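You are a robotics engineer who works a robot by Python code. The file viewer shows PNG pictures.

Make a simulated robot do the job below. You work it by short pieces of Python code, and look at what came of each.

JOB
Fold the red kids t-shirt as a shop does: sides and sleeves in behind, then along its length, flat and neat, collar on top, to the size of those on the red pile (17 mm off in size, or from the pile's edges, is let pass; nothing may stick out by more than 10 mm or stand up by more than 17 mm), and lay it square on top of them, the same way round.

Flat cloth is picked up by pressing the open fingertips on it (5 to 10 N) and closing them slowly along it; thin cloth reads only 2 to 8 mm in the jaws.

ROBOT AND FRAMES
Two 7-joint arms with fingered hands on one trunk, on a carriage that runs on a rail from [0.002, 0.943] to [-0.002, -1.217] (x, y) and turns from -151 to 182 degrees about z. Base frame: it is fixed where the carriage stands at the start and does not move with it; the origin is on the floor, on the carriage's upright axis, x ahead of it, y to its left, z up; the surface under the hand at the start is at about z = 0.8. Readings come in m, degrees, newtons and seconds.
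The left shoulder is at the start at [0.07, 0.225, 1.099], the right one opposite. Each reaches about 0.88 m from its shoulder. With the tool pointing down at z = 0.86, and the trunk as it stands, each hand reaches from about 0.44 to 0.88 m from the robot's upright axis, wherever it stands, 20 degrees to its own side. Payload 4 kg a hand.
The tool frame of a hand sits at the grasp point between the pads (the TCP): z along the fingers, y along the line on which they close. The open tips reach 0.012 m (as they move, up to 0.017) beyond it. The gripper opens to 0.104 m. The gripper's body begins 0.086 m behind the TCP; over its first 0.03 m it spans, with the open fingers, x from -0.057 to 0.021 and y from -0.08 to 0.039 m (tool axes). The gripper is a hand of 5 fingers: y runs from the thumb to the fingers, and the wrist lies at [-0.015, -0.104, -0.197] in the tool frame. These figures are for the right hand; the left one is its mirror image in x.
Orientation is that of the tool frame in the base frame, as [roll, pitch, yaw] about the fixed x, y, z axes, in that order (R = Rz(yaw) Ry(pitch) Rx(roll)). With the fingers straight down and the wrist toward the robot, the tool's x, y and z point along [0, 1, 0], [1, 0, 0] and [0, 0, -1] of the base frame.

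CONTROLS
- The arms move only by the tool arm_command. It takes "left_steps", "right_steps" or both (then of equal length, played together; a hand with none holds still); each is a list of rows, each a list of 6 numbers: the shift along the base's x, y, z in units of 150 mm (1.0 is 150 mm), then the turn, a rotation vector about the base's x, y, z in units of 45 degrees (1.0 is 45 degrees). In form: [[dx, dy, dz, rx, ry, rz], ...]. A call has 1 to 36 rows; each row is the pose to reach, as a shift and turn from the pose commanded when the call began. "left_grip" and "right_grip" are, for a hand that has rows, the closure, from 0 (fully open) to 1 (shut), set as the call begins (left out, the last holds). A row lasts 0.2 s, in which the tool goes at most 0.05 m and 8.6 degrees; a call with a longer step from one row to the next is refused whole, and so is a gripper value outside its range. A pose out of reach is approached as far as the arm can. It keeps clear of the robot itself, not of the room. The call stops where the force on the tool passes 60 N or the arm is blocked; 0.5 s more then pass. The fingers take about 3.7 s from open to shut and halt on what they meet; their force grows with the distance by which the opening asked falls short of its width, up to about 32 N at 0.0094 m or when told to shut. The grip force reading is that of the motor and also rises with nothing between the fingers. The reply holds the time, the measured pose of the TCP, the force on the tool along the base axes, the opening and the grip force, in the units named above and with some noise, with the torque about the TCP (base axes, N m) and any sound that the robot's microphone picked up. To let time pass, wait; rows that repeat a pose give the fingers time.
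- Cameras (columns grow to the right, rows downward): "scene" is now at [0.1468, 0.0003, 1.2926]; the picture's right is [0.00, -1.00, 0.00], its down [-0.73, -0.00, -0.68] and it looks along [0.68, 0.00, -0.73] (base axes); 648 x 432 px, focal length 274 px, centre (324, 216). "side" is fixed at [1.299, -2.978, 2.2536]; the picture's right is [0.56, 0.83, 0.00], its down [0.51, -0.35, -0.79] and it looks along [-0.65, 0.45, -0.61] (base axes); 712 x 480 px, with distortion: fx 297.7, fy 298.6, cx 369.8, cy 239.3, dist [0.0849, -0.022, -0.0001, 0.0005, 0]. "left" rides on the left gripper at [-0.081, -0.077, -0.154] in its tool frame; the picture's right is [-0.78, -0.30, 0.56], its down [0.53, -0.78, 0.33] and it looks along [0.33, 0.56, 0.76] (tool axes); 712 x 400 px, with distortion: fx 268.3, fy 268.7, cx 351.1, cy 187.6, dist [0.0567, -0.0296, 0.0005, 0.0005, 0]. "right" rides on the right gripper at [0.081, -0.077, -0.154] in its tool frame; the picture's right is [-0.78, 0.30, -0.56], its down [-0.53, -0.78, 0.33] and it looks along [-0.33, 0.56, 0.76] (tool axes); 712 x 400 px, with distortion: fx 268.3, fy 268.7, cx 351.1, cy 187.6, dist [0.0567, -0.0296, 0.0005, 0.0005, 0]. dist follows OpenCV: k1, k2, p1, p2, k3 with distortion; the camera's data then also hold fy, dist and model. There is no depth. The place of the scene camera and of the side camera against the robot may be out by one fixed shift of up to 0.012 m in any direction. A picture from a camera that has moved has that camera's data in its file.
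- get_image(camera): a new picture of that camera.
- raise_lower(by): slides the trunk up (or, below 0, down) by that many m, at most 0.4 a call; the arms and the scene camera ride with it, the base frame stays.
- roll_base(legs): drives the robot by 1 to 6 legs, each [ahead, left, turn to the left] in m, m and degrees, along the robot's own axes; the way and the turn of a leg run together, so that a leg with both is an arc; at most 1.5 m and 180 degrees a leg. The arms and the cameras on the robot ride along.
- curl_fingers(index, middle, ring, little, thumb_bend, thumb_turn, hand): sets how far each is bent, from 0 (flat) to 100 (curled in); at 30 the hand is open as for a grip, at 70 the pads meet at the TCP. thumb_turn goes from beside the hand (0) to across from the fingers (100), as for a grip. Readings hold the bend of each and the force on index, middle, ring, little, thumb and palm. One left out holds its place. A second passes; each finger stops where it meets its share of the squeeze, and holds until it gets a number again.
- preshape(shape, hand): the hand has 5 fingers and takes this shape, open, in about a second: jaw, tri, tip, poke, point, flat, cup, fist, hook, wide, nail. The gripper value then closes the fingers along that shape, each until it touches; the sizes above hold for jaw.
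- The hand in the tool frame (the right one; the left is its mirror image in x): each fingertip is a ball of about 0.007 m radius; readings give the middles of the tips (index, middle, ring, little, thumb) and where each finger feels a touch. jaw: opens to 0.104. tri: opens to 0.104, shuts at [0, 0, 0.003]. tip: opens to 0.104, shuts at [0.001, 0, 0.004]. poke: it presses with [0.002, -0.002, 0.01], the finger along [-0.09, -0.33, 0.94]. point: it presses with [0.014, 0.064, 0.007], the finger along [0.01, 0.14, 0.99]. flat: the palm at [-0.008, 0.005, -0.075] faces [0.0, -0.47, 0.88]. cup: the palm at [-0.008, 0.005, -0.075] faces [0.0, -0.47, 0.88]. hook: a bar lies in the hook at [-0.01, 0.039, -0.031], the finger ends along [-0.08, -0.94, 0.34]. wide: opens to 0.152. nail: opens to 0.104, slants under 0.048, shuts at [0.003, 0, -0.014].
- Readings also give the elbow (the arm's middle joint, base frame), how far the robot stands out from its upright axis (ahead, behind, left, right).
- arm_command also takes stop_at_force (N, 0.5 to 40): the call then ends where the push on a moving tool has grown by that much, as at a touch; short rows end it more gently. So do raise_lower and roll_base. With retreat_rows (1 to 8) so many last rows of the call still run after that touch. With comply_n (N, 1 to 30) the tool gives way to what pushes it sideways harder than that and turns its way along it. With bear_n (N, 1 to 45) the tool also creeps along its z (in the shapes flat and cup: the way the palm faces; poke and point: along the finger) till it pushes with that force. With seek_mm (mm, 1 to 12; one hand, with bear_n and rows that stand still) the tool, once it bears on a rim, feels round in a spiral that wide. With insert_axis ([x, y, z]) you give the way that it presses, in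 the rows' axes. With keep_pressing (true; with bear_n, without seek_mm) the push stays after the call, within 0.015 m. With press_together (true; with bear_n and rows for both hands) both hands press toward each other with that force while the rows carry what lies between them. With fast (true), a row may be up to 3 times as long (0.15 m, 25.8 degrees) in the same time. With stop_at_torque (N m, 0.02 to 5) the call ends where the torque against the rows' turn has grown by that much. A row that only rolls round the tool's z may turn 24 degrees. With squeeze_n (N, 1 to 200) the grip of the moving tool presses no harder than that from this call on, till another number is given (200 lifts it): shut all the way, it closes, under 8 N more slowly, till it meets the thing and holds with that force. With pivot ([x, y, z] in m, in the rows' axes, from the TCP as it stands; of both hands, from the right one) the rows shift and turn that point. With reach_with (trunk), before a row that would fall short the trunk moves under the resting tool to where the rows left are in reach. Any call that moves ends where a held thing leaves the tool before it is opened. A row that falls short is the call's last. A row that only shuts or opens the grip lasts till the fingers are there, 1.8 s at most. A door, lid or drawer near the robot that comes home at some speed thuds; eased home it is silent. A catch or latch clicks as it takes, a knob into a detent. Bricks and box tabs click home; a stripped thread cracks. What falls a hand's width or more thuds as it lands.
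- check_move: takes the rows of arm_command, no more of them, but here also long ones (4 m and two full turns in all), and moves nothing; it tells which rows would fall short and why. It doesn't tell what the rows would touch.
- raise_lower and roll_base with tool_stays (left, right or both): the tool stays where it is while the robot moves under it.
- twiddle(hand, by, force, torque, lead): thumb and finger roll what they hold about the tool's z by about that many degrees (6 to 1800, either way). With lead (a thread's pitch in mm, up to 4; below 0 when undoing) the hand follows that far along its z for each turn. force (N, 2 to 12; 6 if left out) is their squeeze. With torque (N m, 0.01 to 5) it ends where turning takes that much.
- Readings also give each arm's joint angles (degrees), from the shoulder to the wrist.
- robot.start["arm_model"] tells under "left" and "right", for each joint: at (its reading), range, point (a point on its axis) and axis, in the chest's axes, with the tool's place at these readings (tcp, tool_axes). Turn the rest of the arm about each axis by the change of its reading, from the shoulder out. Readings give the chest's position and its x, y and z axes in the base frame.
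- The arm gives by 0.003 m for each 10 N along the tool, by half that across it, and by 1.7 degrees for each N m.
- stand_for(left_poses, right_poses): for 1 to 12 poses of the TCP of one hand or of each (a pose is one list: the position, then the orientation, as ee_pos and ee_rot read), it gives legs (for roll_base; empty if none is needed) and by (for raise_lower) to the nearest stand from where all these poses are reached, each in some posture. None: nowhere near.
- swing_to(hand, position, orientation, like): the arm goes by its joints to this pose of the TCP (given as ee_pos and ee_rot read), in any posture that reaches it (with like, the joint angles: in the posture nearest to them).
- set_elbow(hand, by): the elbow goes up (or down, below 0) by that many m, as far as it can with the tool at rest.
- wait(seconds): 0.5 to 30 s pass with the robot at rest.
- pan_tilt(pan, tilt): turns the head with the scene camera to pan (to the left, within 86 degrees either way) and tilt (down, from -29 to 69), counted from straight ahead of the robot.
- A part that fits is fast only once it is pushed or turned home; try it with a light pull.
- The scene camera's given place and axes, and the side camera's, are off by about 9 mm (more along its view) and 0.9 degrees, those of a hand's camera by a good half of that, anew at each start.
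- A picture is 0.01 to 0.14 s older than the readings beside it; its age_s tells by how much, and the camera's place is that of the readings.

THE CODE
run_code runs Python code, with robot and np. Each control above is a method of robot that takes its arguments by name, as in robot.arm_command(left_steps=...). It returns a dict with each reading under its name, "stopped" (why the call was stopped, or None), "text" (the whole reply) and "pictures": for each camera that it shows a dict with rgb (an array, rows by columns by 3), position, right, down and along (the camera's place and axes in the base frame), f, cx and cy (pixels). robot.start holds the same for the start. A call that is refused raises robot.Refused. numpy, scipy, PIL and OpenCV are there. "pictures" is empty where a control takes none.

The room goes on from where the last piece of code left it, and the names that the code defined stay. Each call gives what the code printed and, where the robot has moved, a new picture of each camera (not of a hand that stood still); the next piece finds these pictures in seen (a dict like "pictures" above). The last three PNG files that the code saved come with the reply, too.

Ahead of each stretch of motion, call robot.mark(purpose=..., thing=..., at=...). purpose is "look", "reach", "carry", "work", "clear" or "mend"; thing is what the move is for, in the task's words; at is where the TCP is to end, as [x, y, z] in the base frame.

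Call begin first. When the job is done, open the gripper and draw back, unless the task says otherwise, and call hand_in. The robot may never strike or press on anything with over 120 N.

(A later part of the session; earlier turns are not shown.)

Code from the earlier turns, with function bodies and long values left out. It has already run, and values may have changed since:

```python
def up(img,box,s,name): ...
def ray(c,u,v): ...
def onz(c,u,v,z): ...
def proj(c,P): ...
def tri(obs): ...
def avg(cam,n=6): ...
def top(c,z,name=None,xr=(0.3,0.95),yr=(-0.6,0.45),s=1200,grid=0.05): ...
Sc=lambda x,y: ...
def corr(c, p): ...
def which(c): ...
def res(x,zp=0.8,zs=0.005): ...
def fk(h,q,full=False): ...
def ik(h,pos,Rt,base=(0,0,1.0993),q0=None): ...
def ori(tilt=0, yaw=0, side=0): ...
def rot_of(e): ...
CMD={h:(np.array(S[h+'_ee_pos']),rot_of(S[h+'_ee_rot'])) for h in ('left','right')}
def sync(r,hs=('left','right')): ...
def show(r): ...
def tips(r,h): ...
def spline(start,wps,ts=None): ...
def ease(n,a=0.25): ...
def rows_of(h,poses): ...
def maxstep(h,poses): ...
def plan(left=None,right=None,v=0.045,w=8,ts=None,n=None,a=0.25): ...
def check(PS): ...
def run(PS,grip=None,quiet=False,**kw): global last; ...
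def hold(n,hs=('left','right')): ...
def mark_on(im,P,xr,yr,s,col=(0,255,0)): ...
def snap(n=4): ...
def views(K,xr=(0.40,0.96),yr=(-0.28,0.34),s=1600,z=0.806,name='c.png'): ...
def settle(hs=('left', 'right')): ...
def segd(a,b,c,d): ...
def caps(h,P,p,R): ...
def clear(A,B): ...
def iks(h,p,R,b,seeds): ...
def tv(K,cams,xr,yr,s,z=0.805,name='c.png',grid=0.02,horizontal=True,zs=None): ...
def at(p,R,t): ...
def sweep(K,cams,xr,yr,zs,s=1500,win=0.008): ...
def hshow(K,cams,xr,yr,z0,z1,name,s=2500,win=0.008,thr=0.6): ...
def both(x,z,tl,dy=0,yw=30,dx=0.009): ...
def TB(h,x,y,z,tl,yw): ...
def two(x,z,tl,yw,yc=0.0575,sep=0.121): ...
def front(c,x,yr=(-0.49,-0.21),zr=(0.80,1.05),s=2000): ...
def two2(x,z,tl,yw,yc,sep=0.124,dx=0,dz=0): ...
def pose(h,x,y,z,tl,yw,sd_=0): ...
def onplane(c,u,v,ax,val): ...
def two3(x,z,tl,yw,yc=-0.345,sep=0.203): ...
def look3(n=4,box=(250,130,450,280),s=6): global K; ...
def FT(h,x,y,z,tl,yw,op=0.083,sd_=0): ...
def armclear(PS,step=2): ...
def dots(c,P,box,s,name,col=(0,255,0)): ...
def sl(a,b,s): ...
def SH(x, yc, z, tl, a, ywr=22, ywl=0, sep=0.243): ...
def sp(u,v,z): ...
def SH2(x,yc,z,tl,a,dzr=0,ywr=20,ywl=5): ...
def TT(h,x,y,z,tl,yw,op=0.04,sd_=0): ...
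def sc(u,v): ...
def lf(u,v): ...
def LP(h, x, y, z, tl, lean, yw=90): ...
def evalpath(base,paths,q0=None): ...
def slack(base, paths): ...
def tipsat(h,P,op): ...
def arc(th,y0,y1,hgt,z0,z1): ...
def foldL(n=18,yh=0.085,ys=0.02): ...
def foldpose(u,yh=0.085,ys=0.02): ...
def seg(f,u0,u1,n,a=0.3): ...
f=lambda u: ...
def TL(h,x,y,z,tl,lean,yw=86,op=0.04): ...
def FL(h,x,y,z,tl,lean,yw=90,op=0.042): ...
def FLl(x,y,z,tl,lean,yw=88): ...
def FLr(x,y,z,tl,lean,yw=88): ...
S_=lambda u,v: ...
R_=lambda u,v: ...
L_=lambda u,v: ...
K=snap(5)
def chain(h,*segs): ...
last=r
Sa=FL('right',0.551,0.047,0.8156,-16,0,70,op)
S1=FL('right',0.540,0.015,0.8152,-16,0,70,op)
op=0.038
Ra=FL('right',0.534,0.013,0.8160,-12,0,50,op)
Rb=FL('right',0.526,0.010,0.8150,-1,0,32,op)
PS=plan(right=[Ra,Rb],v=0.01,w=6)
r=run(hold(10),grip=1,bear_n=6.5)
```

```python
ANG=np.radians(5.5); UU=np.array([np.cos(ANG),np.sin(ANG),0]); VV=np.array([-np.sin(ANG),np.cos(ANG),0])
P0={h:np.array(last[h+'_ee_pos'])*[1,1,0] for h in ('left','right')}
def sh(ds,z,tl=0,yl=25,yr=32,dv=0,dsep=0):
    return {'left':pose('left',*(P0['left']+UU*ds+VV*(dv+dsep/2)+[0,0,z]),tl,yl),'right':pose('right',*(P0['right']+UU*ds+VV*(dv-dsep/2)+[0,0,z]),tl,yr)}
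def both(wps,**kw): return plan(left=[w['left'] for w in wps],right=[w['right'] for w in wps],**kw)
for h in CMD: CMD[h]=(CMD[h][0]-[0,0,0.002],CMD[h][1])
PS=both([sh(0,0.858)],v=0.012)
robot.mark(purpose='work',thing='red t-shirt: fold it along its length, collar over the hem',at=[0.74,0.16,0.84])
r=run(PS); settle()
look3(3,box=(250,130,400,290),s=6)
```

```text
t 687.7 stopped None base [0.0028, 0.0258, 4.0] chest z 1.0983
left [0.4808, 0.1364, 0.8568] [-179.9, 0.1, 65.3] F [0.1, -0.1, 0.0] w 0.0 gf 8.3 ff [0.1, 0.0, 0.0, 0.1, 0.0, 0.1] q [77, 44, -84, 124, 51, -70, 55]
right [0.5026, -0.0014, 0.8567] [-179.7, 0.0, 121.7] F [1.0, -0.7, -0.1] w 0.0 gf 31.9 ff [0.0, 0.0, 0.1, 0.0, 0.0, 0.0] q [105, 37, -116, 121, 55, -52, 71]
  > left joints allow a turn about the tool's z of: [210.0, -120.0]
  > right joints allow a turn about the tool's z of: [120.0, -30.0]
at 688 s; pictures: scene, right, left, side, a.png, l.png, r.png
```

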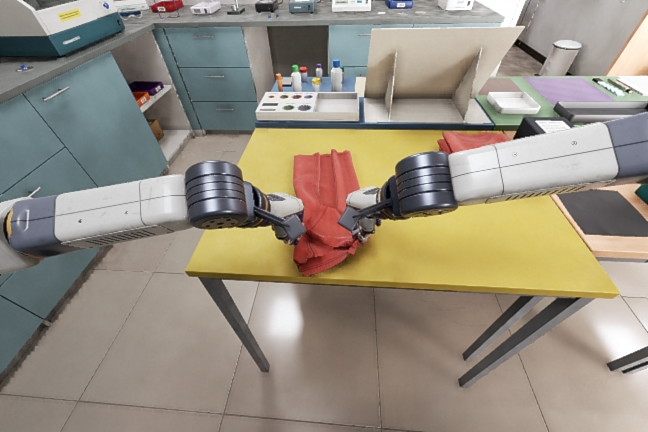

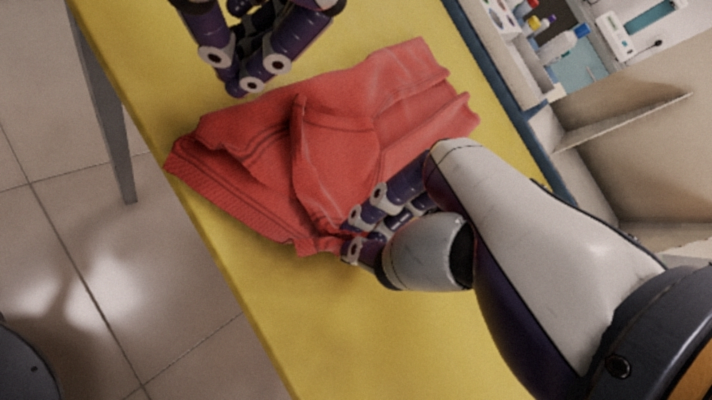

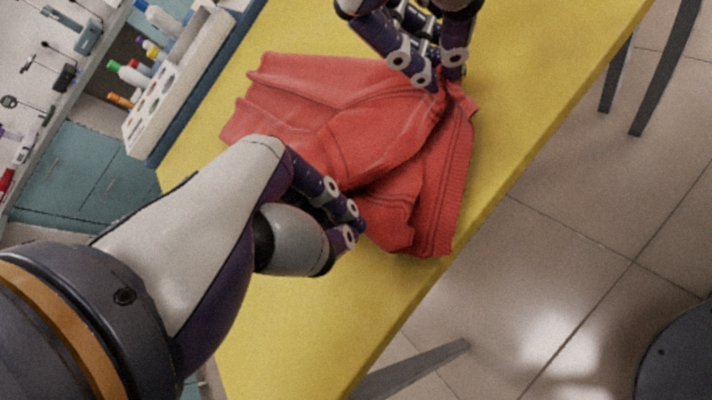

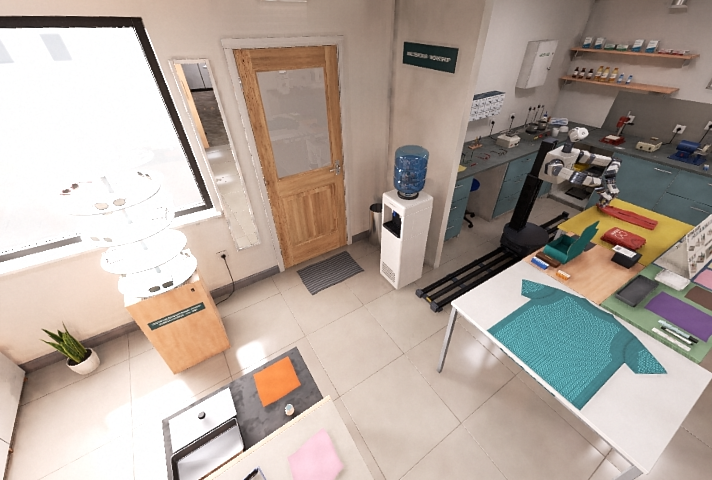

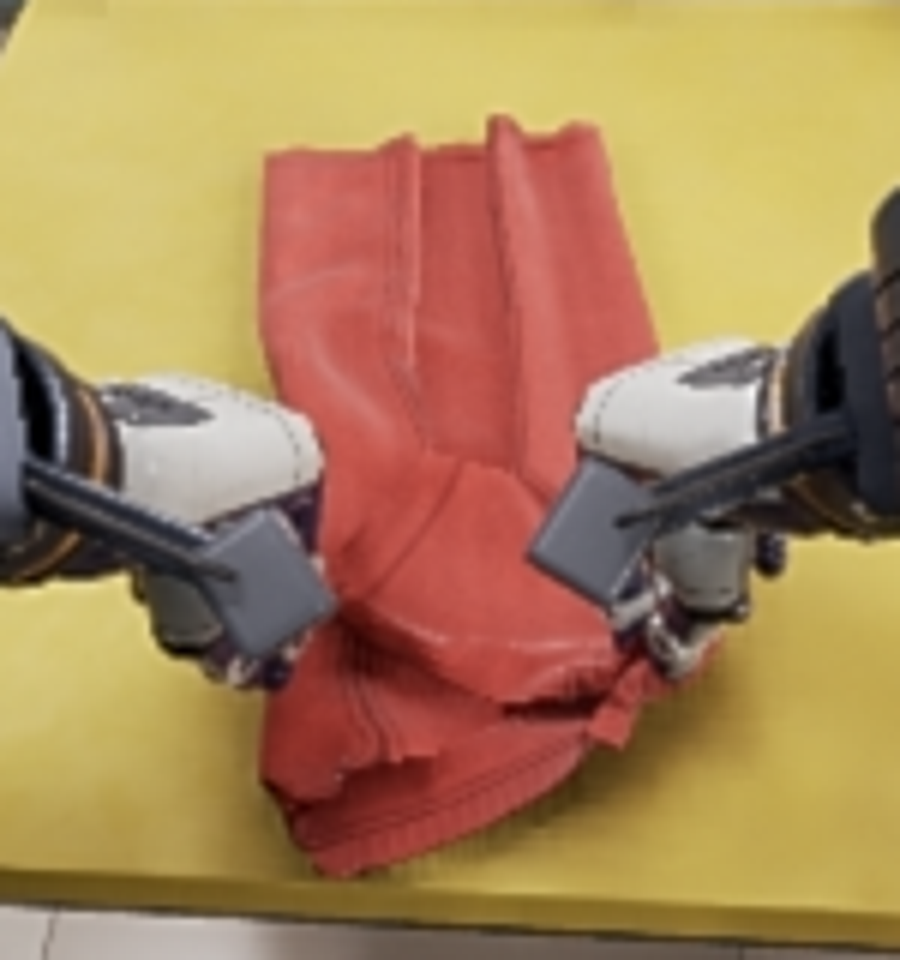

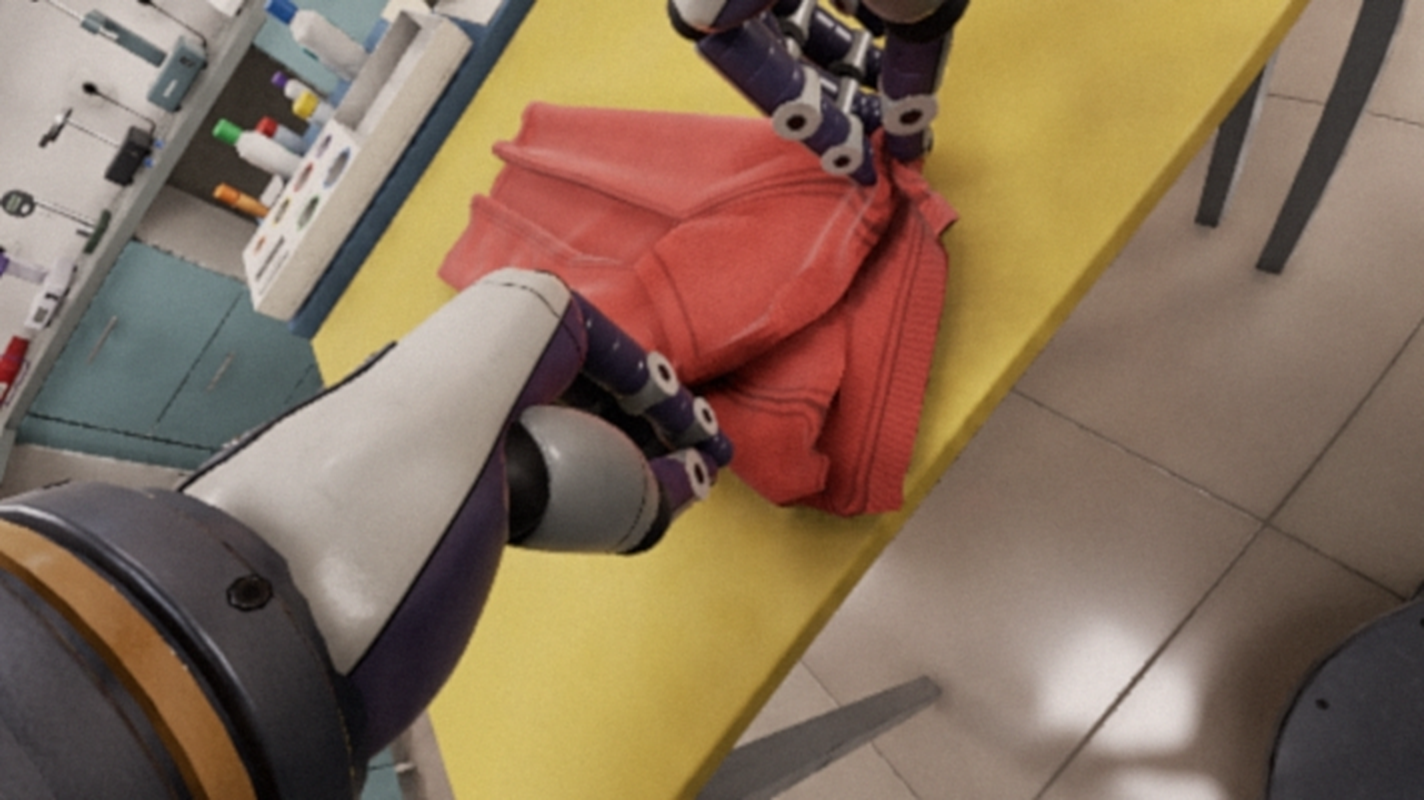

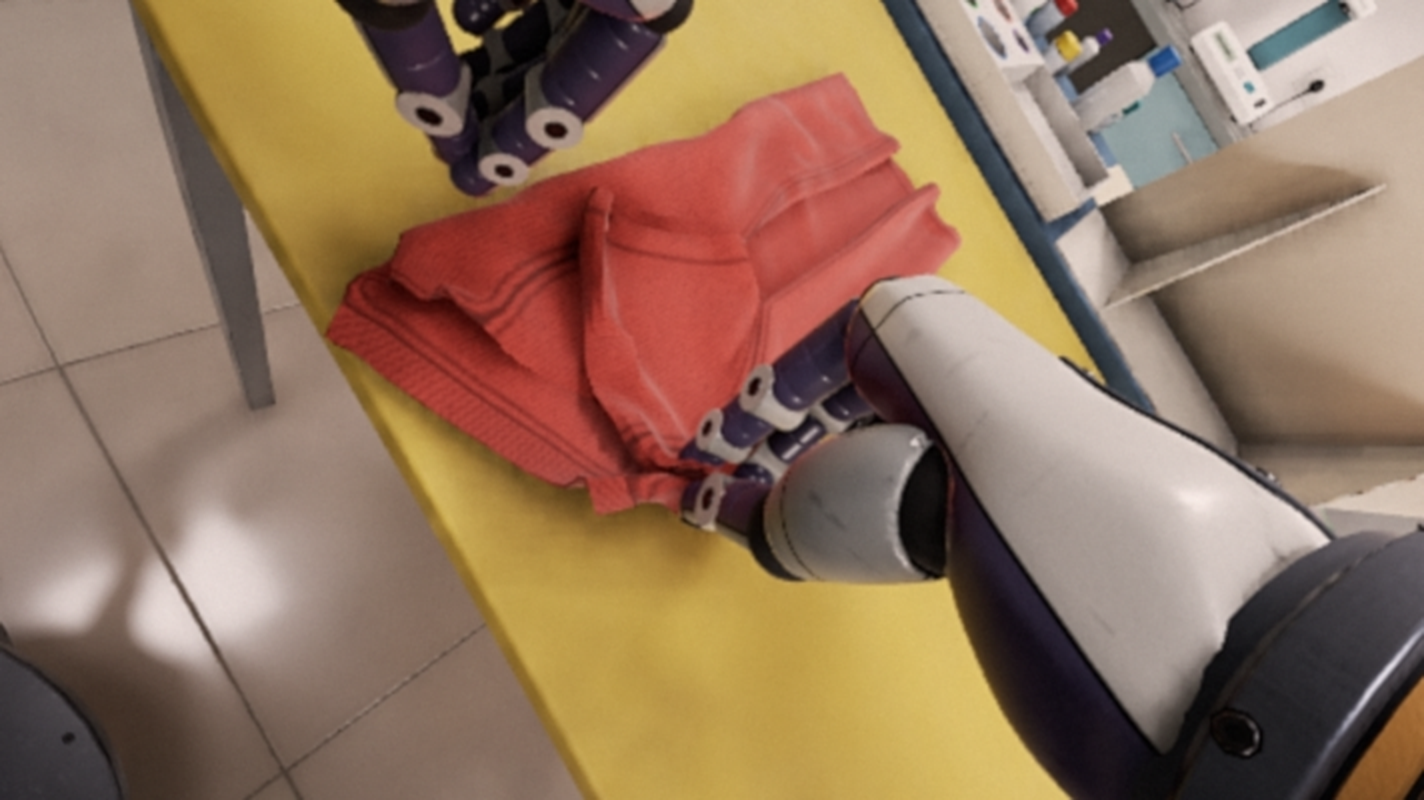

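```python
tv(K,['scene','left','right'],(0.41,0.66),(-0.04,0.20),2300,z=0.810,name='a.png')
up(K['left']['rgb'],(330,140,500,280),8,'l.png')
up(K['right']['rgb'],(150,70,330,220),8,'r.png')
```

```text
at 688 s; pictures: a.png, l.png, r.png
```

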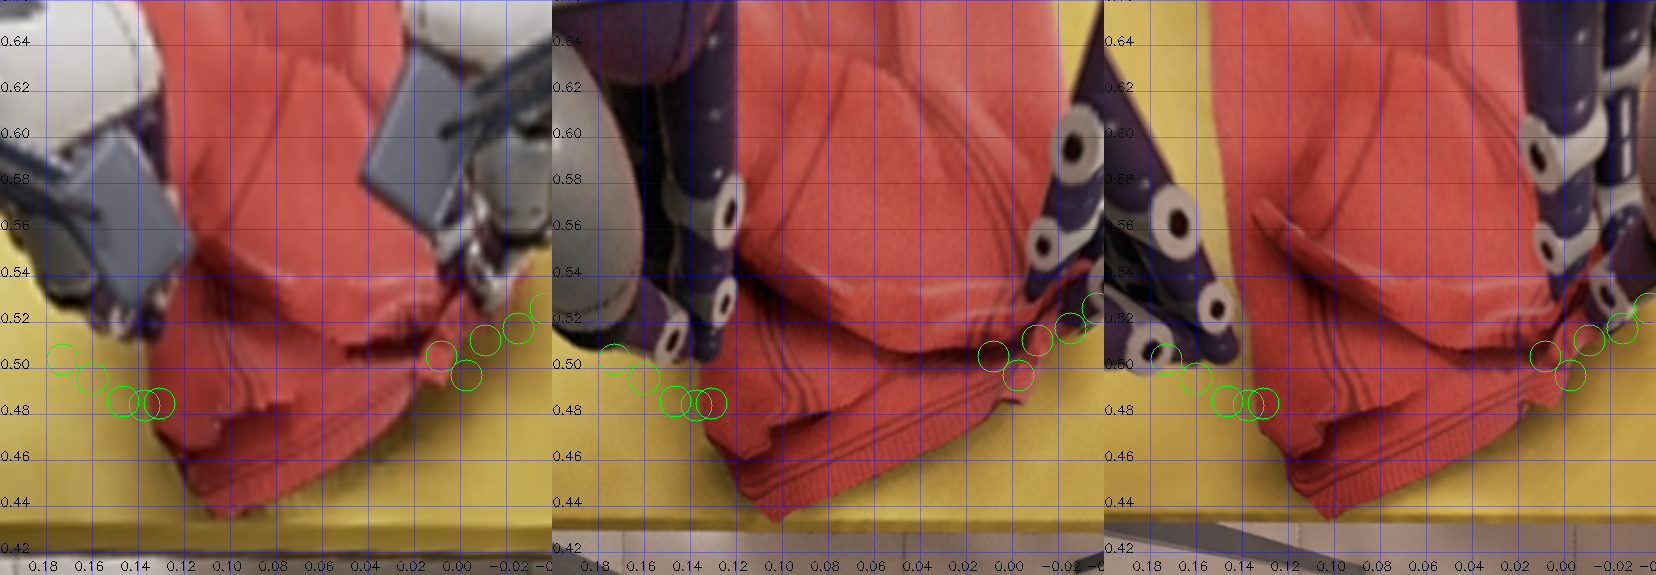

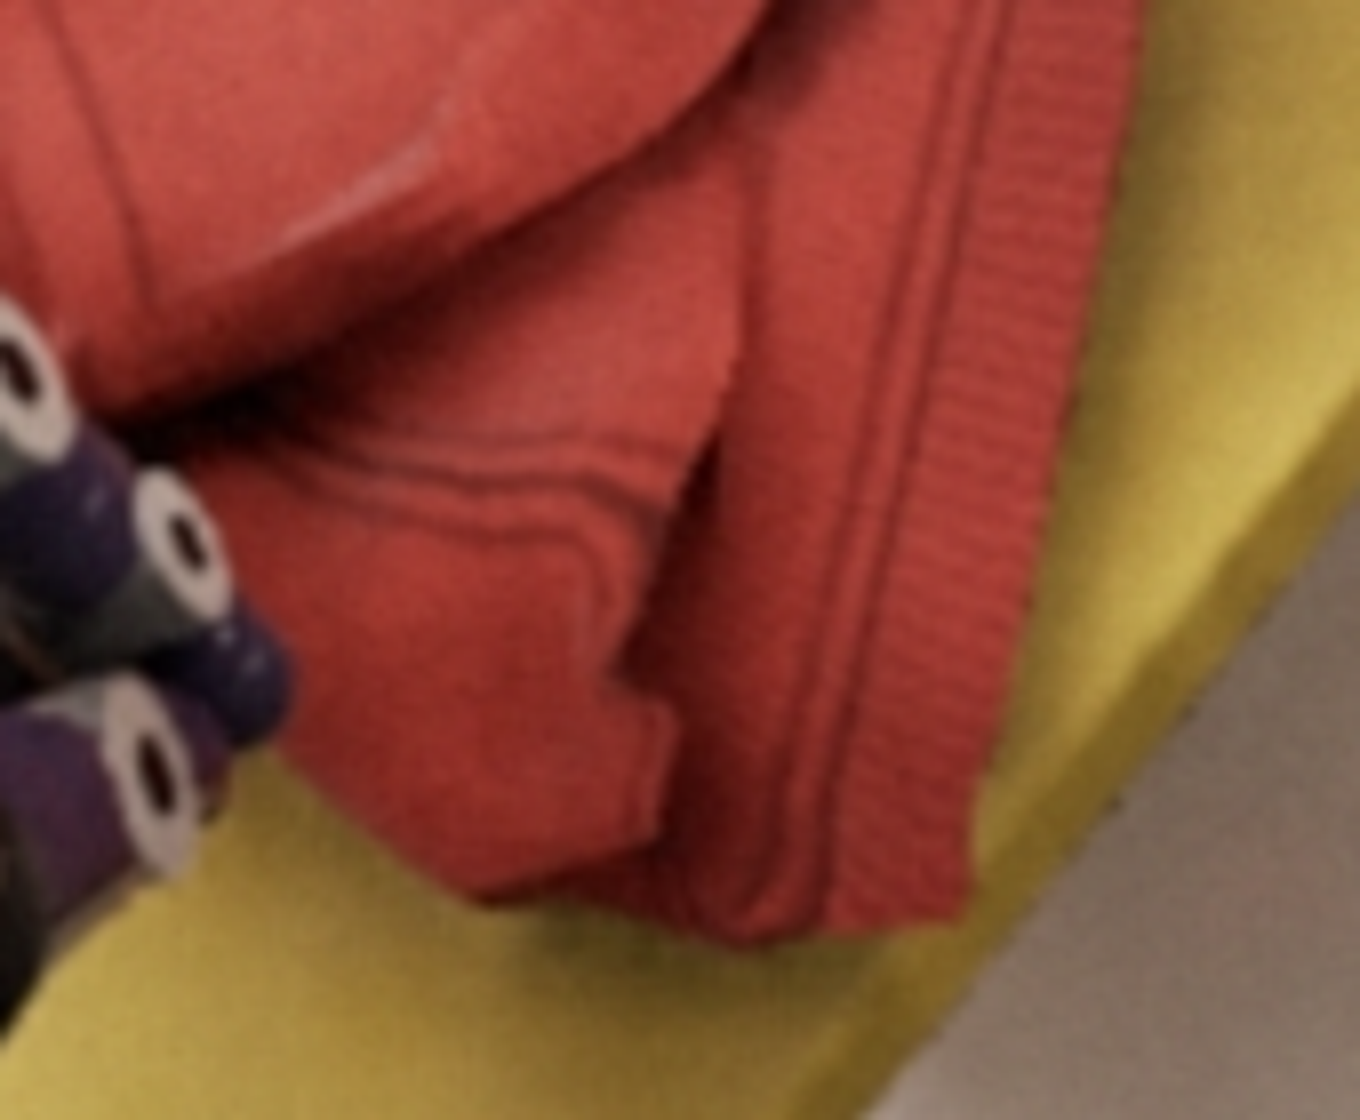

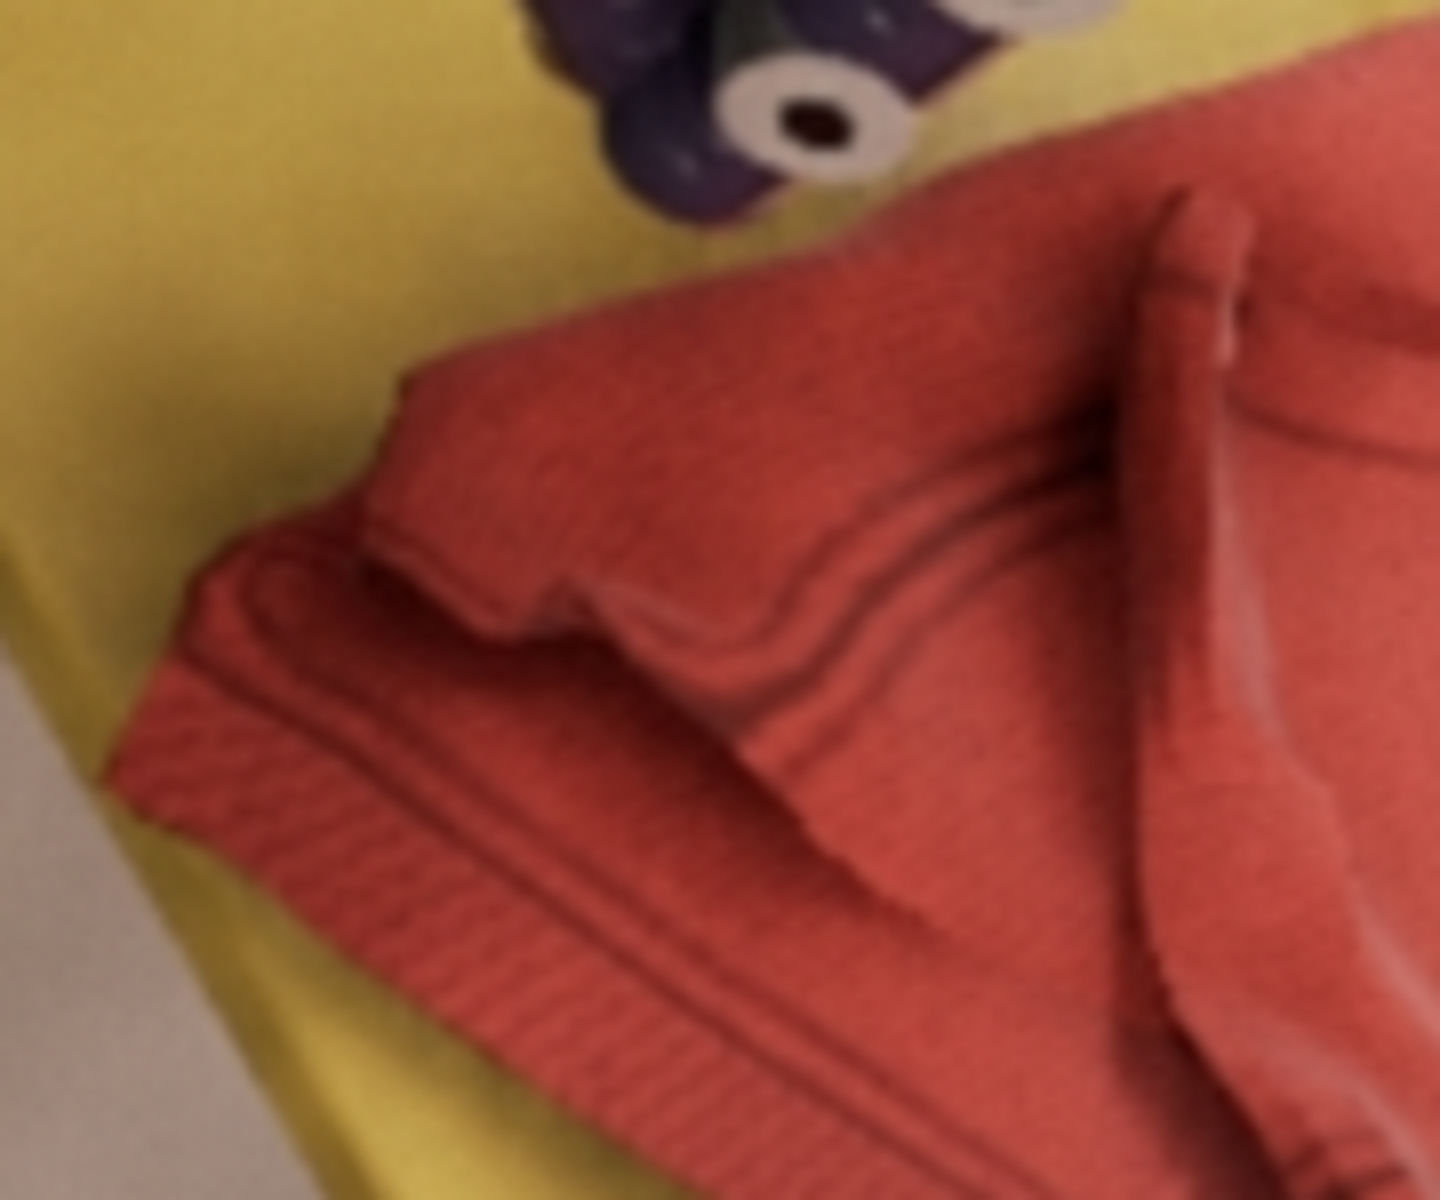

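```python
op=0.035
LA=pose('left',0.481,0.132,0.846,3,40); LB=pose('left',0.482,0.130,0.8215,3,45)
print(np.round(tipsat('left',LB,op),3).tolist())
PS=plan(left=[LA,LB],n=8,a=0.2)
for i,P in enumerate(PS['left']):
    o=min(op,0.028*0.2*(i+1)); print(i,round(o,3),np.round(tipsat('left',P,o)[[0,2,3]],3).tolist())
print(armclear(PS))
robot.mark(purpose='mend',thing='left shoulder of the red t-shirt: pinch it again',at=list(LB[0]))
r=run(PS,grip=1-op/0.104)
print(np.round(tips(r,'left'),4))
K=snap(3)
tv(K,['scene','left','right'],(0.41,0.66),(-0.04,0.20),2300,z=0.812,name='a.png')
up(K['left']['rgb'],(290,130,460,330),6,'l.png')
up(K['right']['rgb'],(130,40,330,220),7,'r.png')
```

```text
[[0.496, 0.108, 0.819], [0.508, 0.12, 0.819], [0.52, 0.132, 0.823], [0.464, 0.148, 0.817]]
0 0.006 [[0.488, 0.126, 0.853], [0.503, 0.156, 0.857], [0.471, 0.141, 0.854]]
1 0.011 [[0.49, 0.124, 0.852], [0.506, 0.153, 0.856], [0.469, 0.142, 0.853]]
2 0.017 [[0.492, 0.121, 0.851], [0.51, 0.15, 0.855], [0.467, 0.143, 0.851]]
3 0.022 [[0.493, 0.118, 0.849], [0.513, 0.146, 0.853], [0.465, 0.145, 0.848]]
4 0.028 [[0.495, 0.114, 0.846], [0.515, 0.141, 0.85], [0.464, 0.146, 0.845]]
5 0.034 [[0.496, 0.111, 0.842], [0.518, 0.137, 0.846], [0.462, 0.148, 0.84]]
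6 0.035 [[0.496, 0.108, 0.827], [0.519, 0.133, 0.831], [0.463, 0.148, 0.825]]
7 0.035 [[0.496, 0.108, 0.819], [0.52, 0.132, 0.823], [0.464, 0.148, 0.817]]
[np.float64(0.024), np.float64(0.037), np.float64(0.05), np.float64(0.063), np.float64(0.065)]
t 690.0 stopped None base [0.0028, 0.0258, 4.0] chest z 1.0982
left [0.482, 0.1306, 0.8217] [177.3, -0.1, 45.4] F [0.1, -0.2, 0.0] w 0.0354 gf 0.0 ff [0.0, 0.0, 0.0, 0.0, 0.1, 0.0] q [74, 48, -88, 119, 58, -52, 30]
right [0.5024, -0.0013, 0.8564] [-179.6, 0.0, 121.7] F [0.9, -0.6, -0.1] w 0.0 gf 32.2 ff [0.1, 0.0, 0.0, 0.0, 0.1, 0.1] q [105, 37, -116, 121, 55, -52, 71]
  > left joints allow a turn about the tool's z of: [200.0, -140.0]
[[0.4955 0.1095 0.8191]
 [0.5077 0.1209 0.8194]
 [0.5194 0.1338 0.8226]
 [0.5313 0.1432 0.8349]
 [0.4641 0.1491 0.817 ]]
at 690 s; pictures: scene, left, side, a.png, l.png, r.png
```

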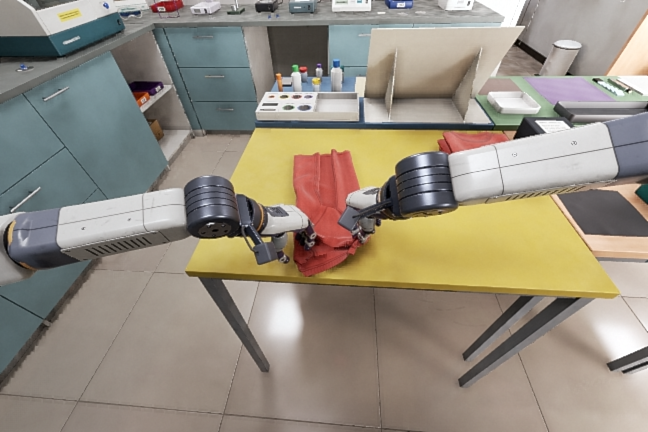

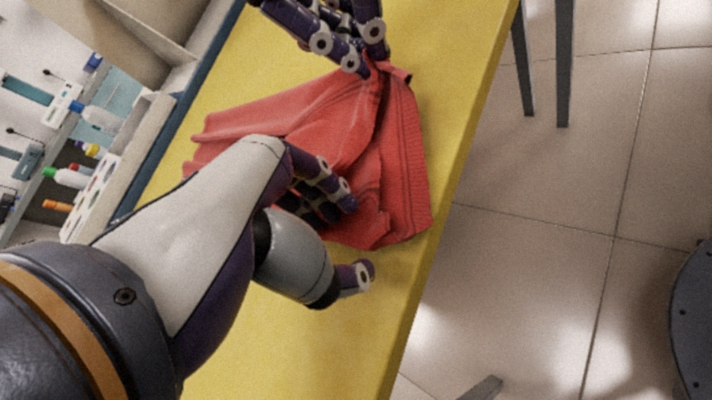

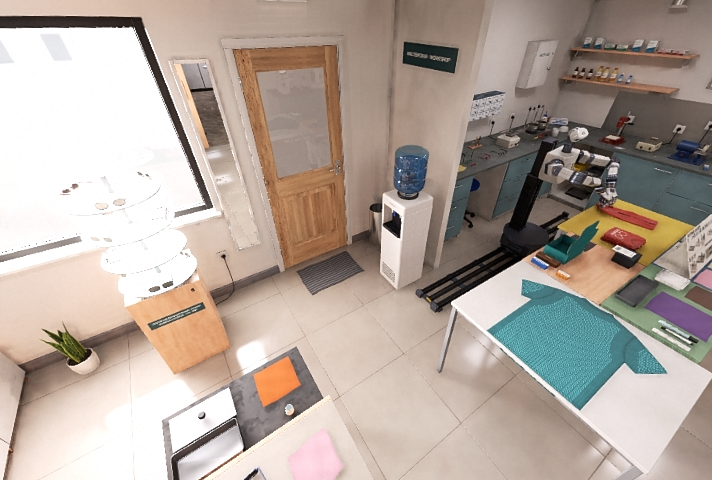

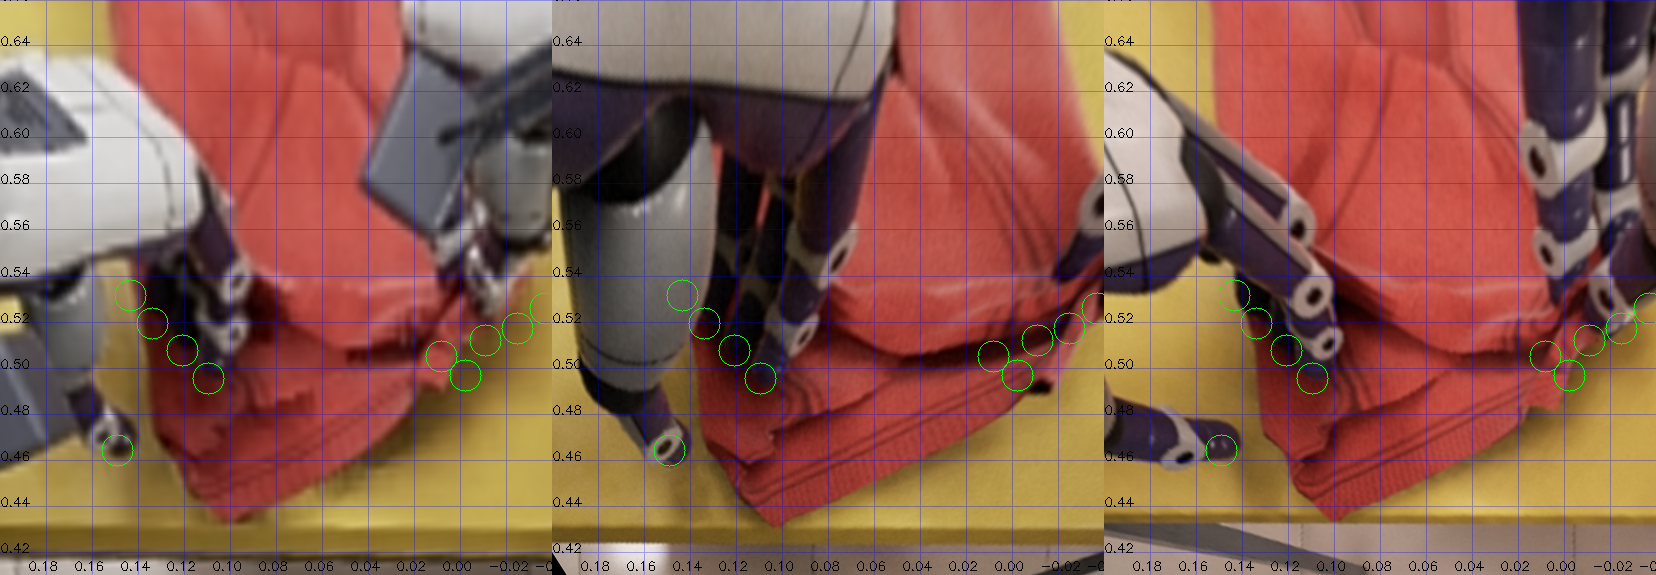

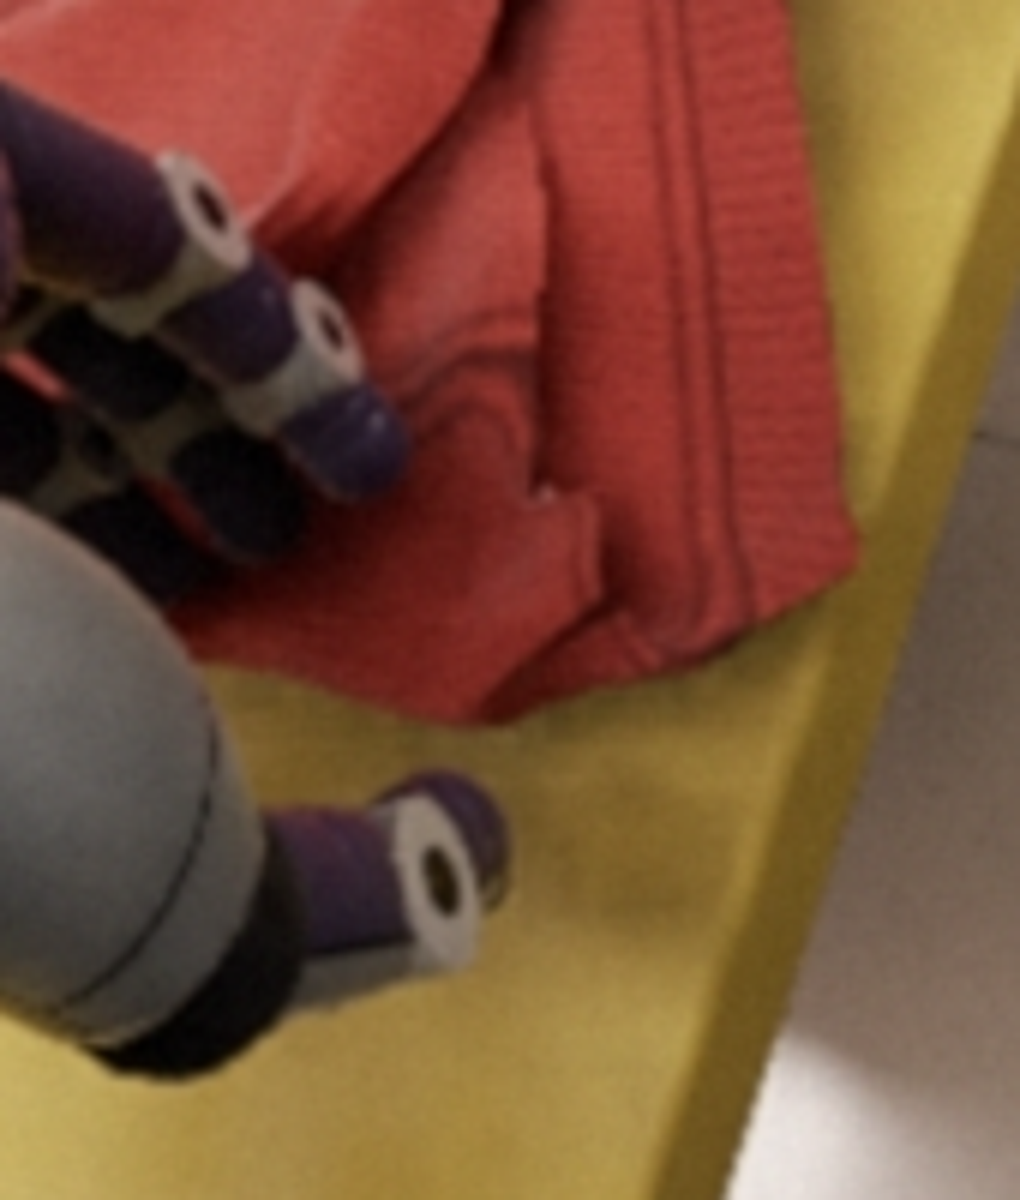

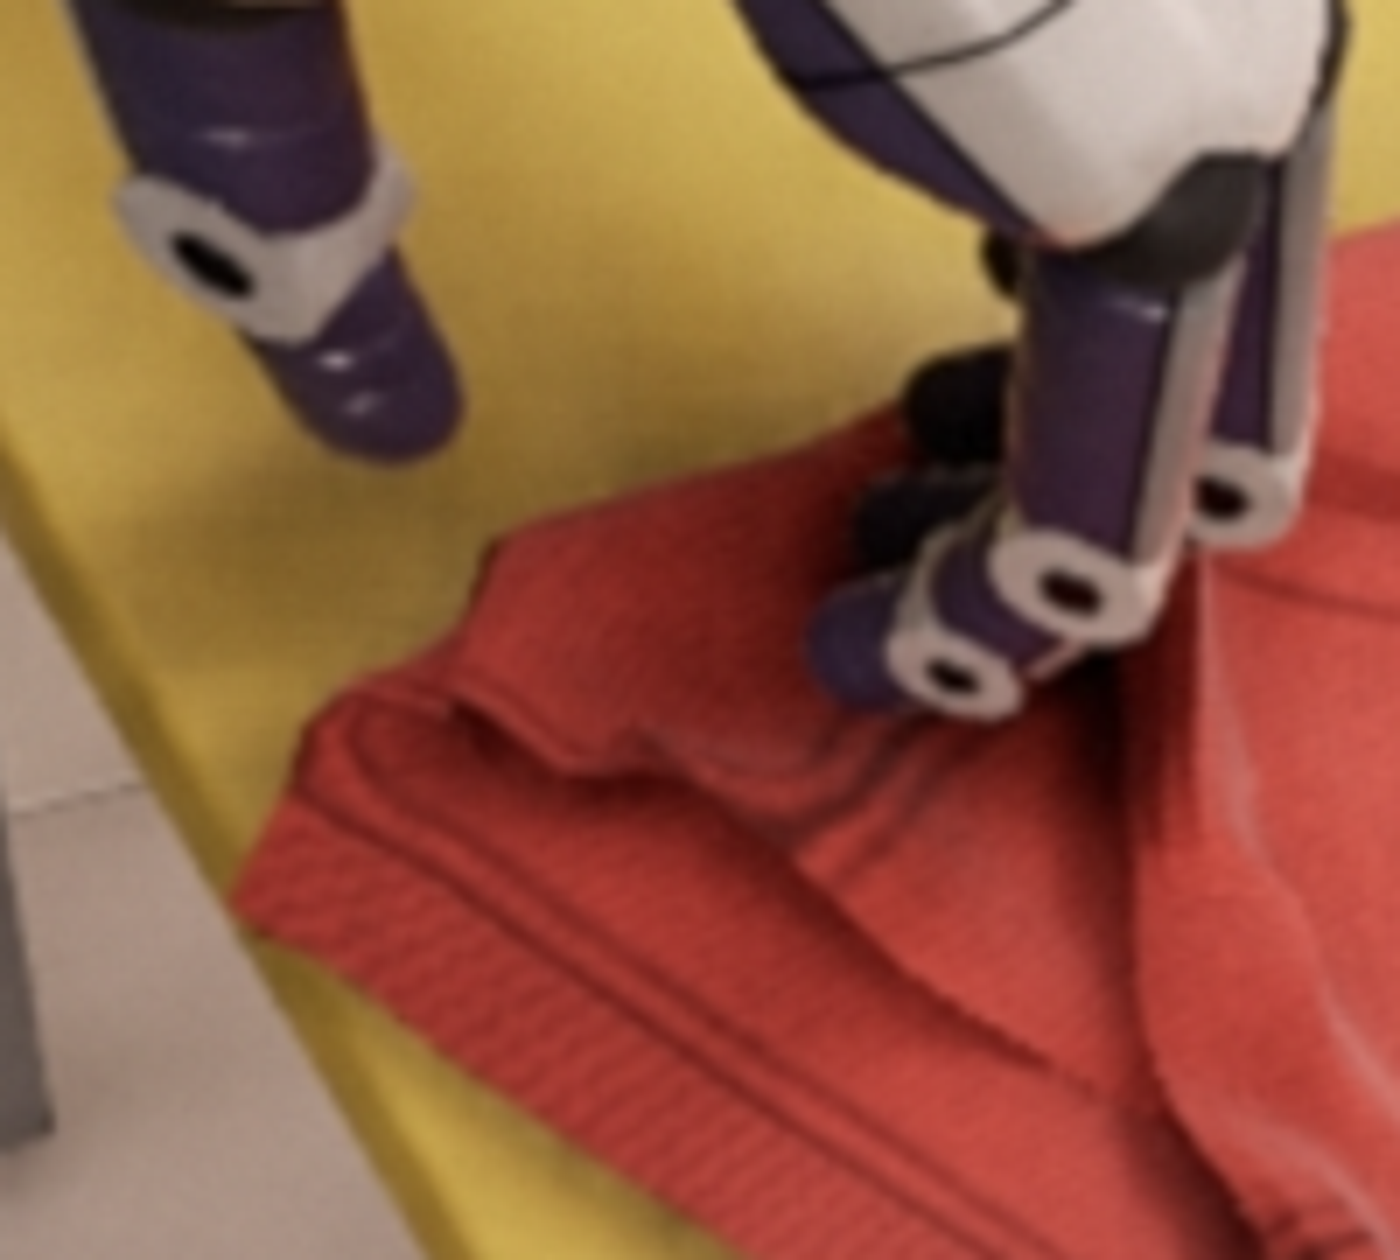

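```python
H=('left',)
r=run(hold(6,H),bear_n=7,quiet=True)
print(r['left_ee_pos'],r['left_wrist_force'],np.round(tips(r,'left'),4).tolist())
r=run(hold(10,H),grip=1,bear_n=7)
print(np.round(tips(r,'left'),4))
K=snap(3)
up(K['left']['rgb'],(290,130,460,330),6,'l.png')
up(K['right']['rgb'],(130,40,330,220),7,'r.png')
```

```text
[0.4828, 0.1301, 0.8134] [0.4, 0.8, 7.3] [[0.496, 0.1084, 0.8108], [0.5077, 0.1206, 0.8109], [0.5202, 0.1333, 0.8146], [0.532, 0.1427, 0.8269], [0.465, 0.1486, 0.8085]]
t 695.6 stopped None base [0.0028, 0.0258, 4.0] chest z 1.0982
left [0.4824, 0.1294, 0.8151] [176.9, -0.2, 45.4] F [-0.7, 0.1, 7.6] w 0.0 gf 32.0 ff [0.0, 0.0, 0.0, 0.0, 0.0, 0.0] q [73, 47, -88, 119, 56, -51, 30]
right [0.5018, -0.0013, 0.8568] [-179.7, 0.0, 121.7] F [0.8, -0.5, -0.1] w 0.0 gf 32.0 ff [0.0, 0.0, 0.1, 0.1, 0.0, 0.0] q [105, 37, -116, 121, 55, -52, 71]
  > left joints allow a turn about the tool's z of: [190.0, -140.0]
[[0.483  0.1202 0.81  ]
 [0.4955 0.1367 0.8126]
 [0.5017 0.1495 0.8144]
 [0.5132 0.1588 0.8277]
 [0.48   0.134  0.8117]]
at 696 s; pictures: scene, left, side, l.png, r.png
```

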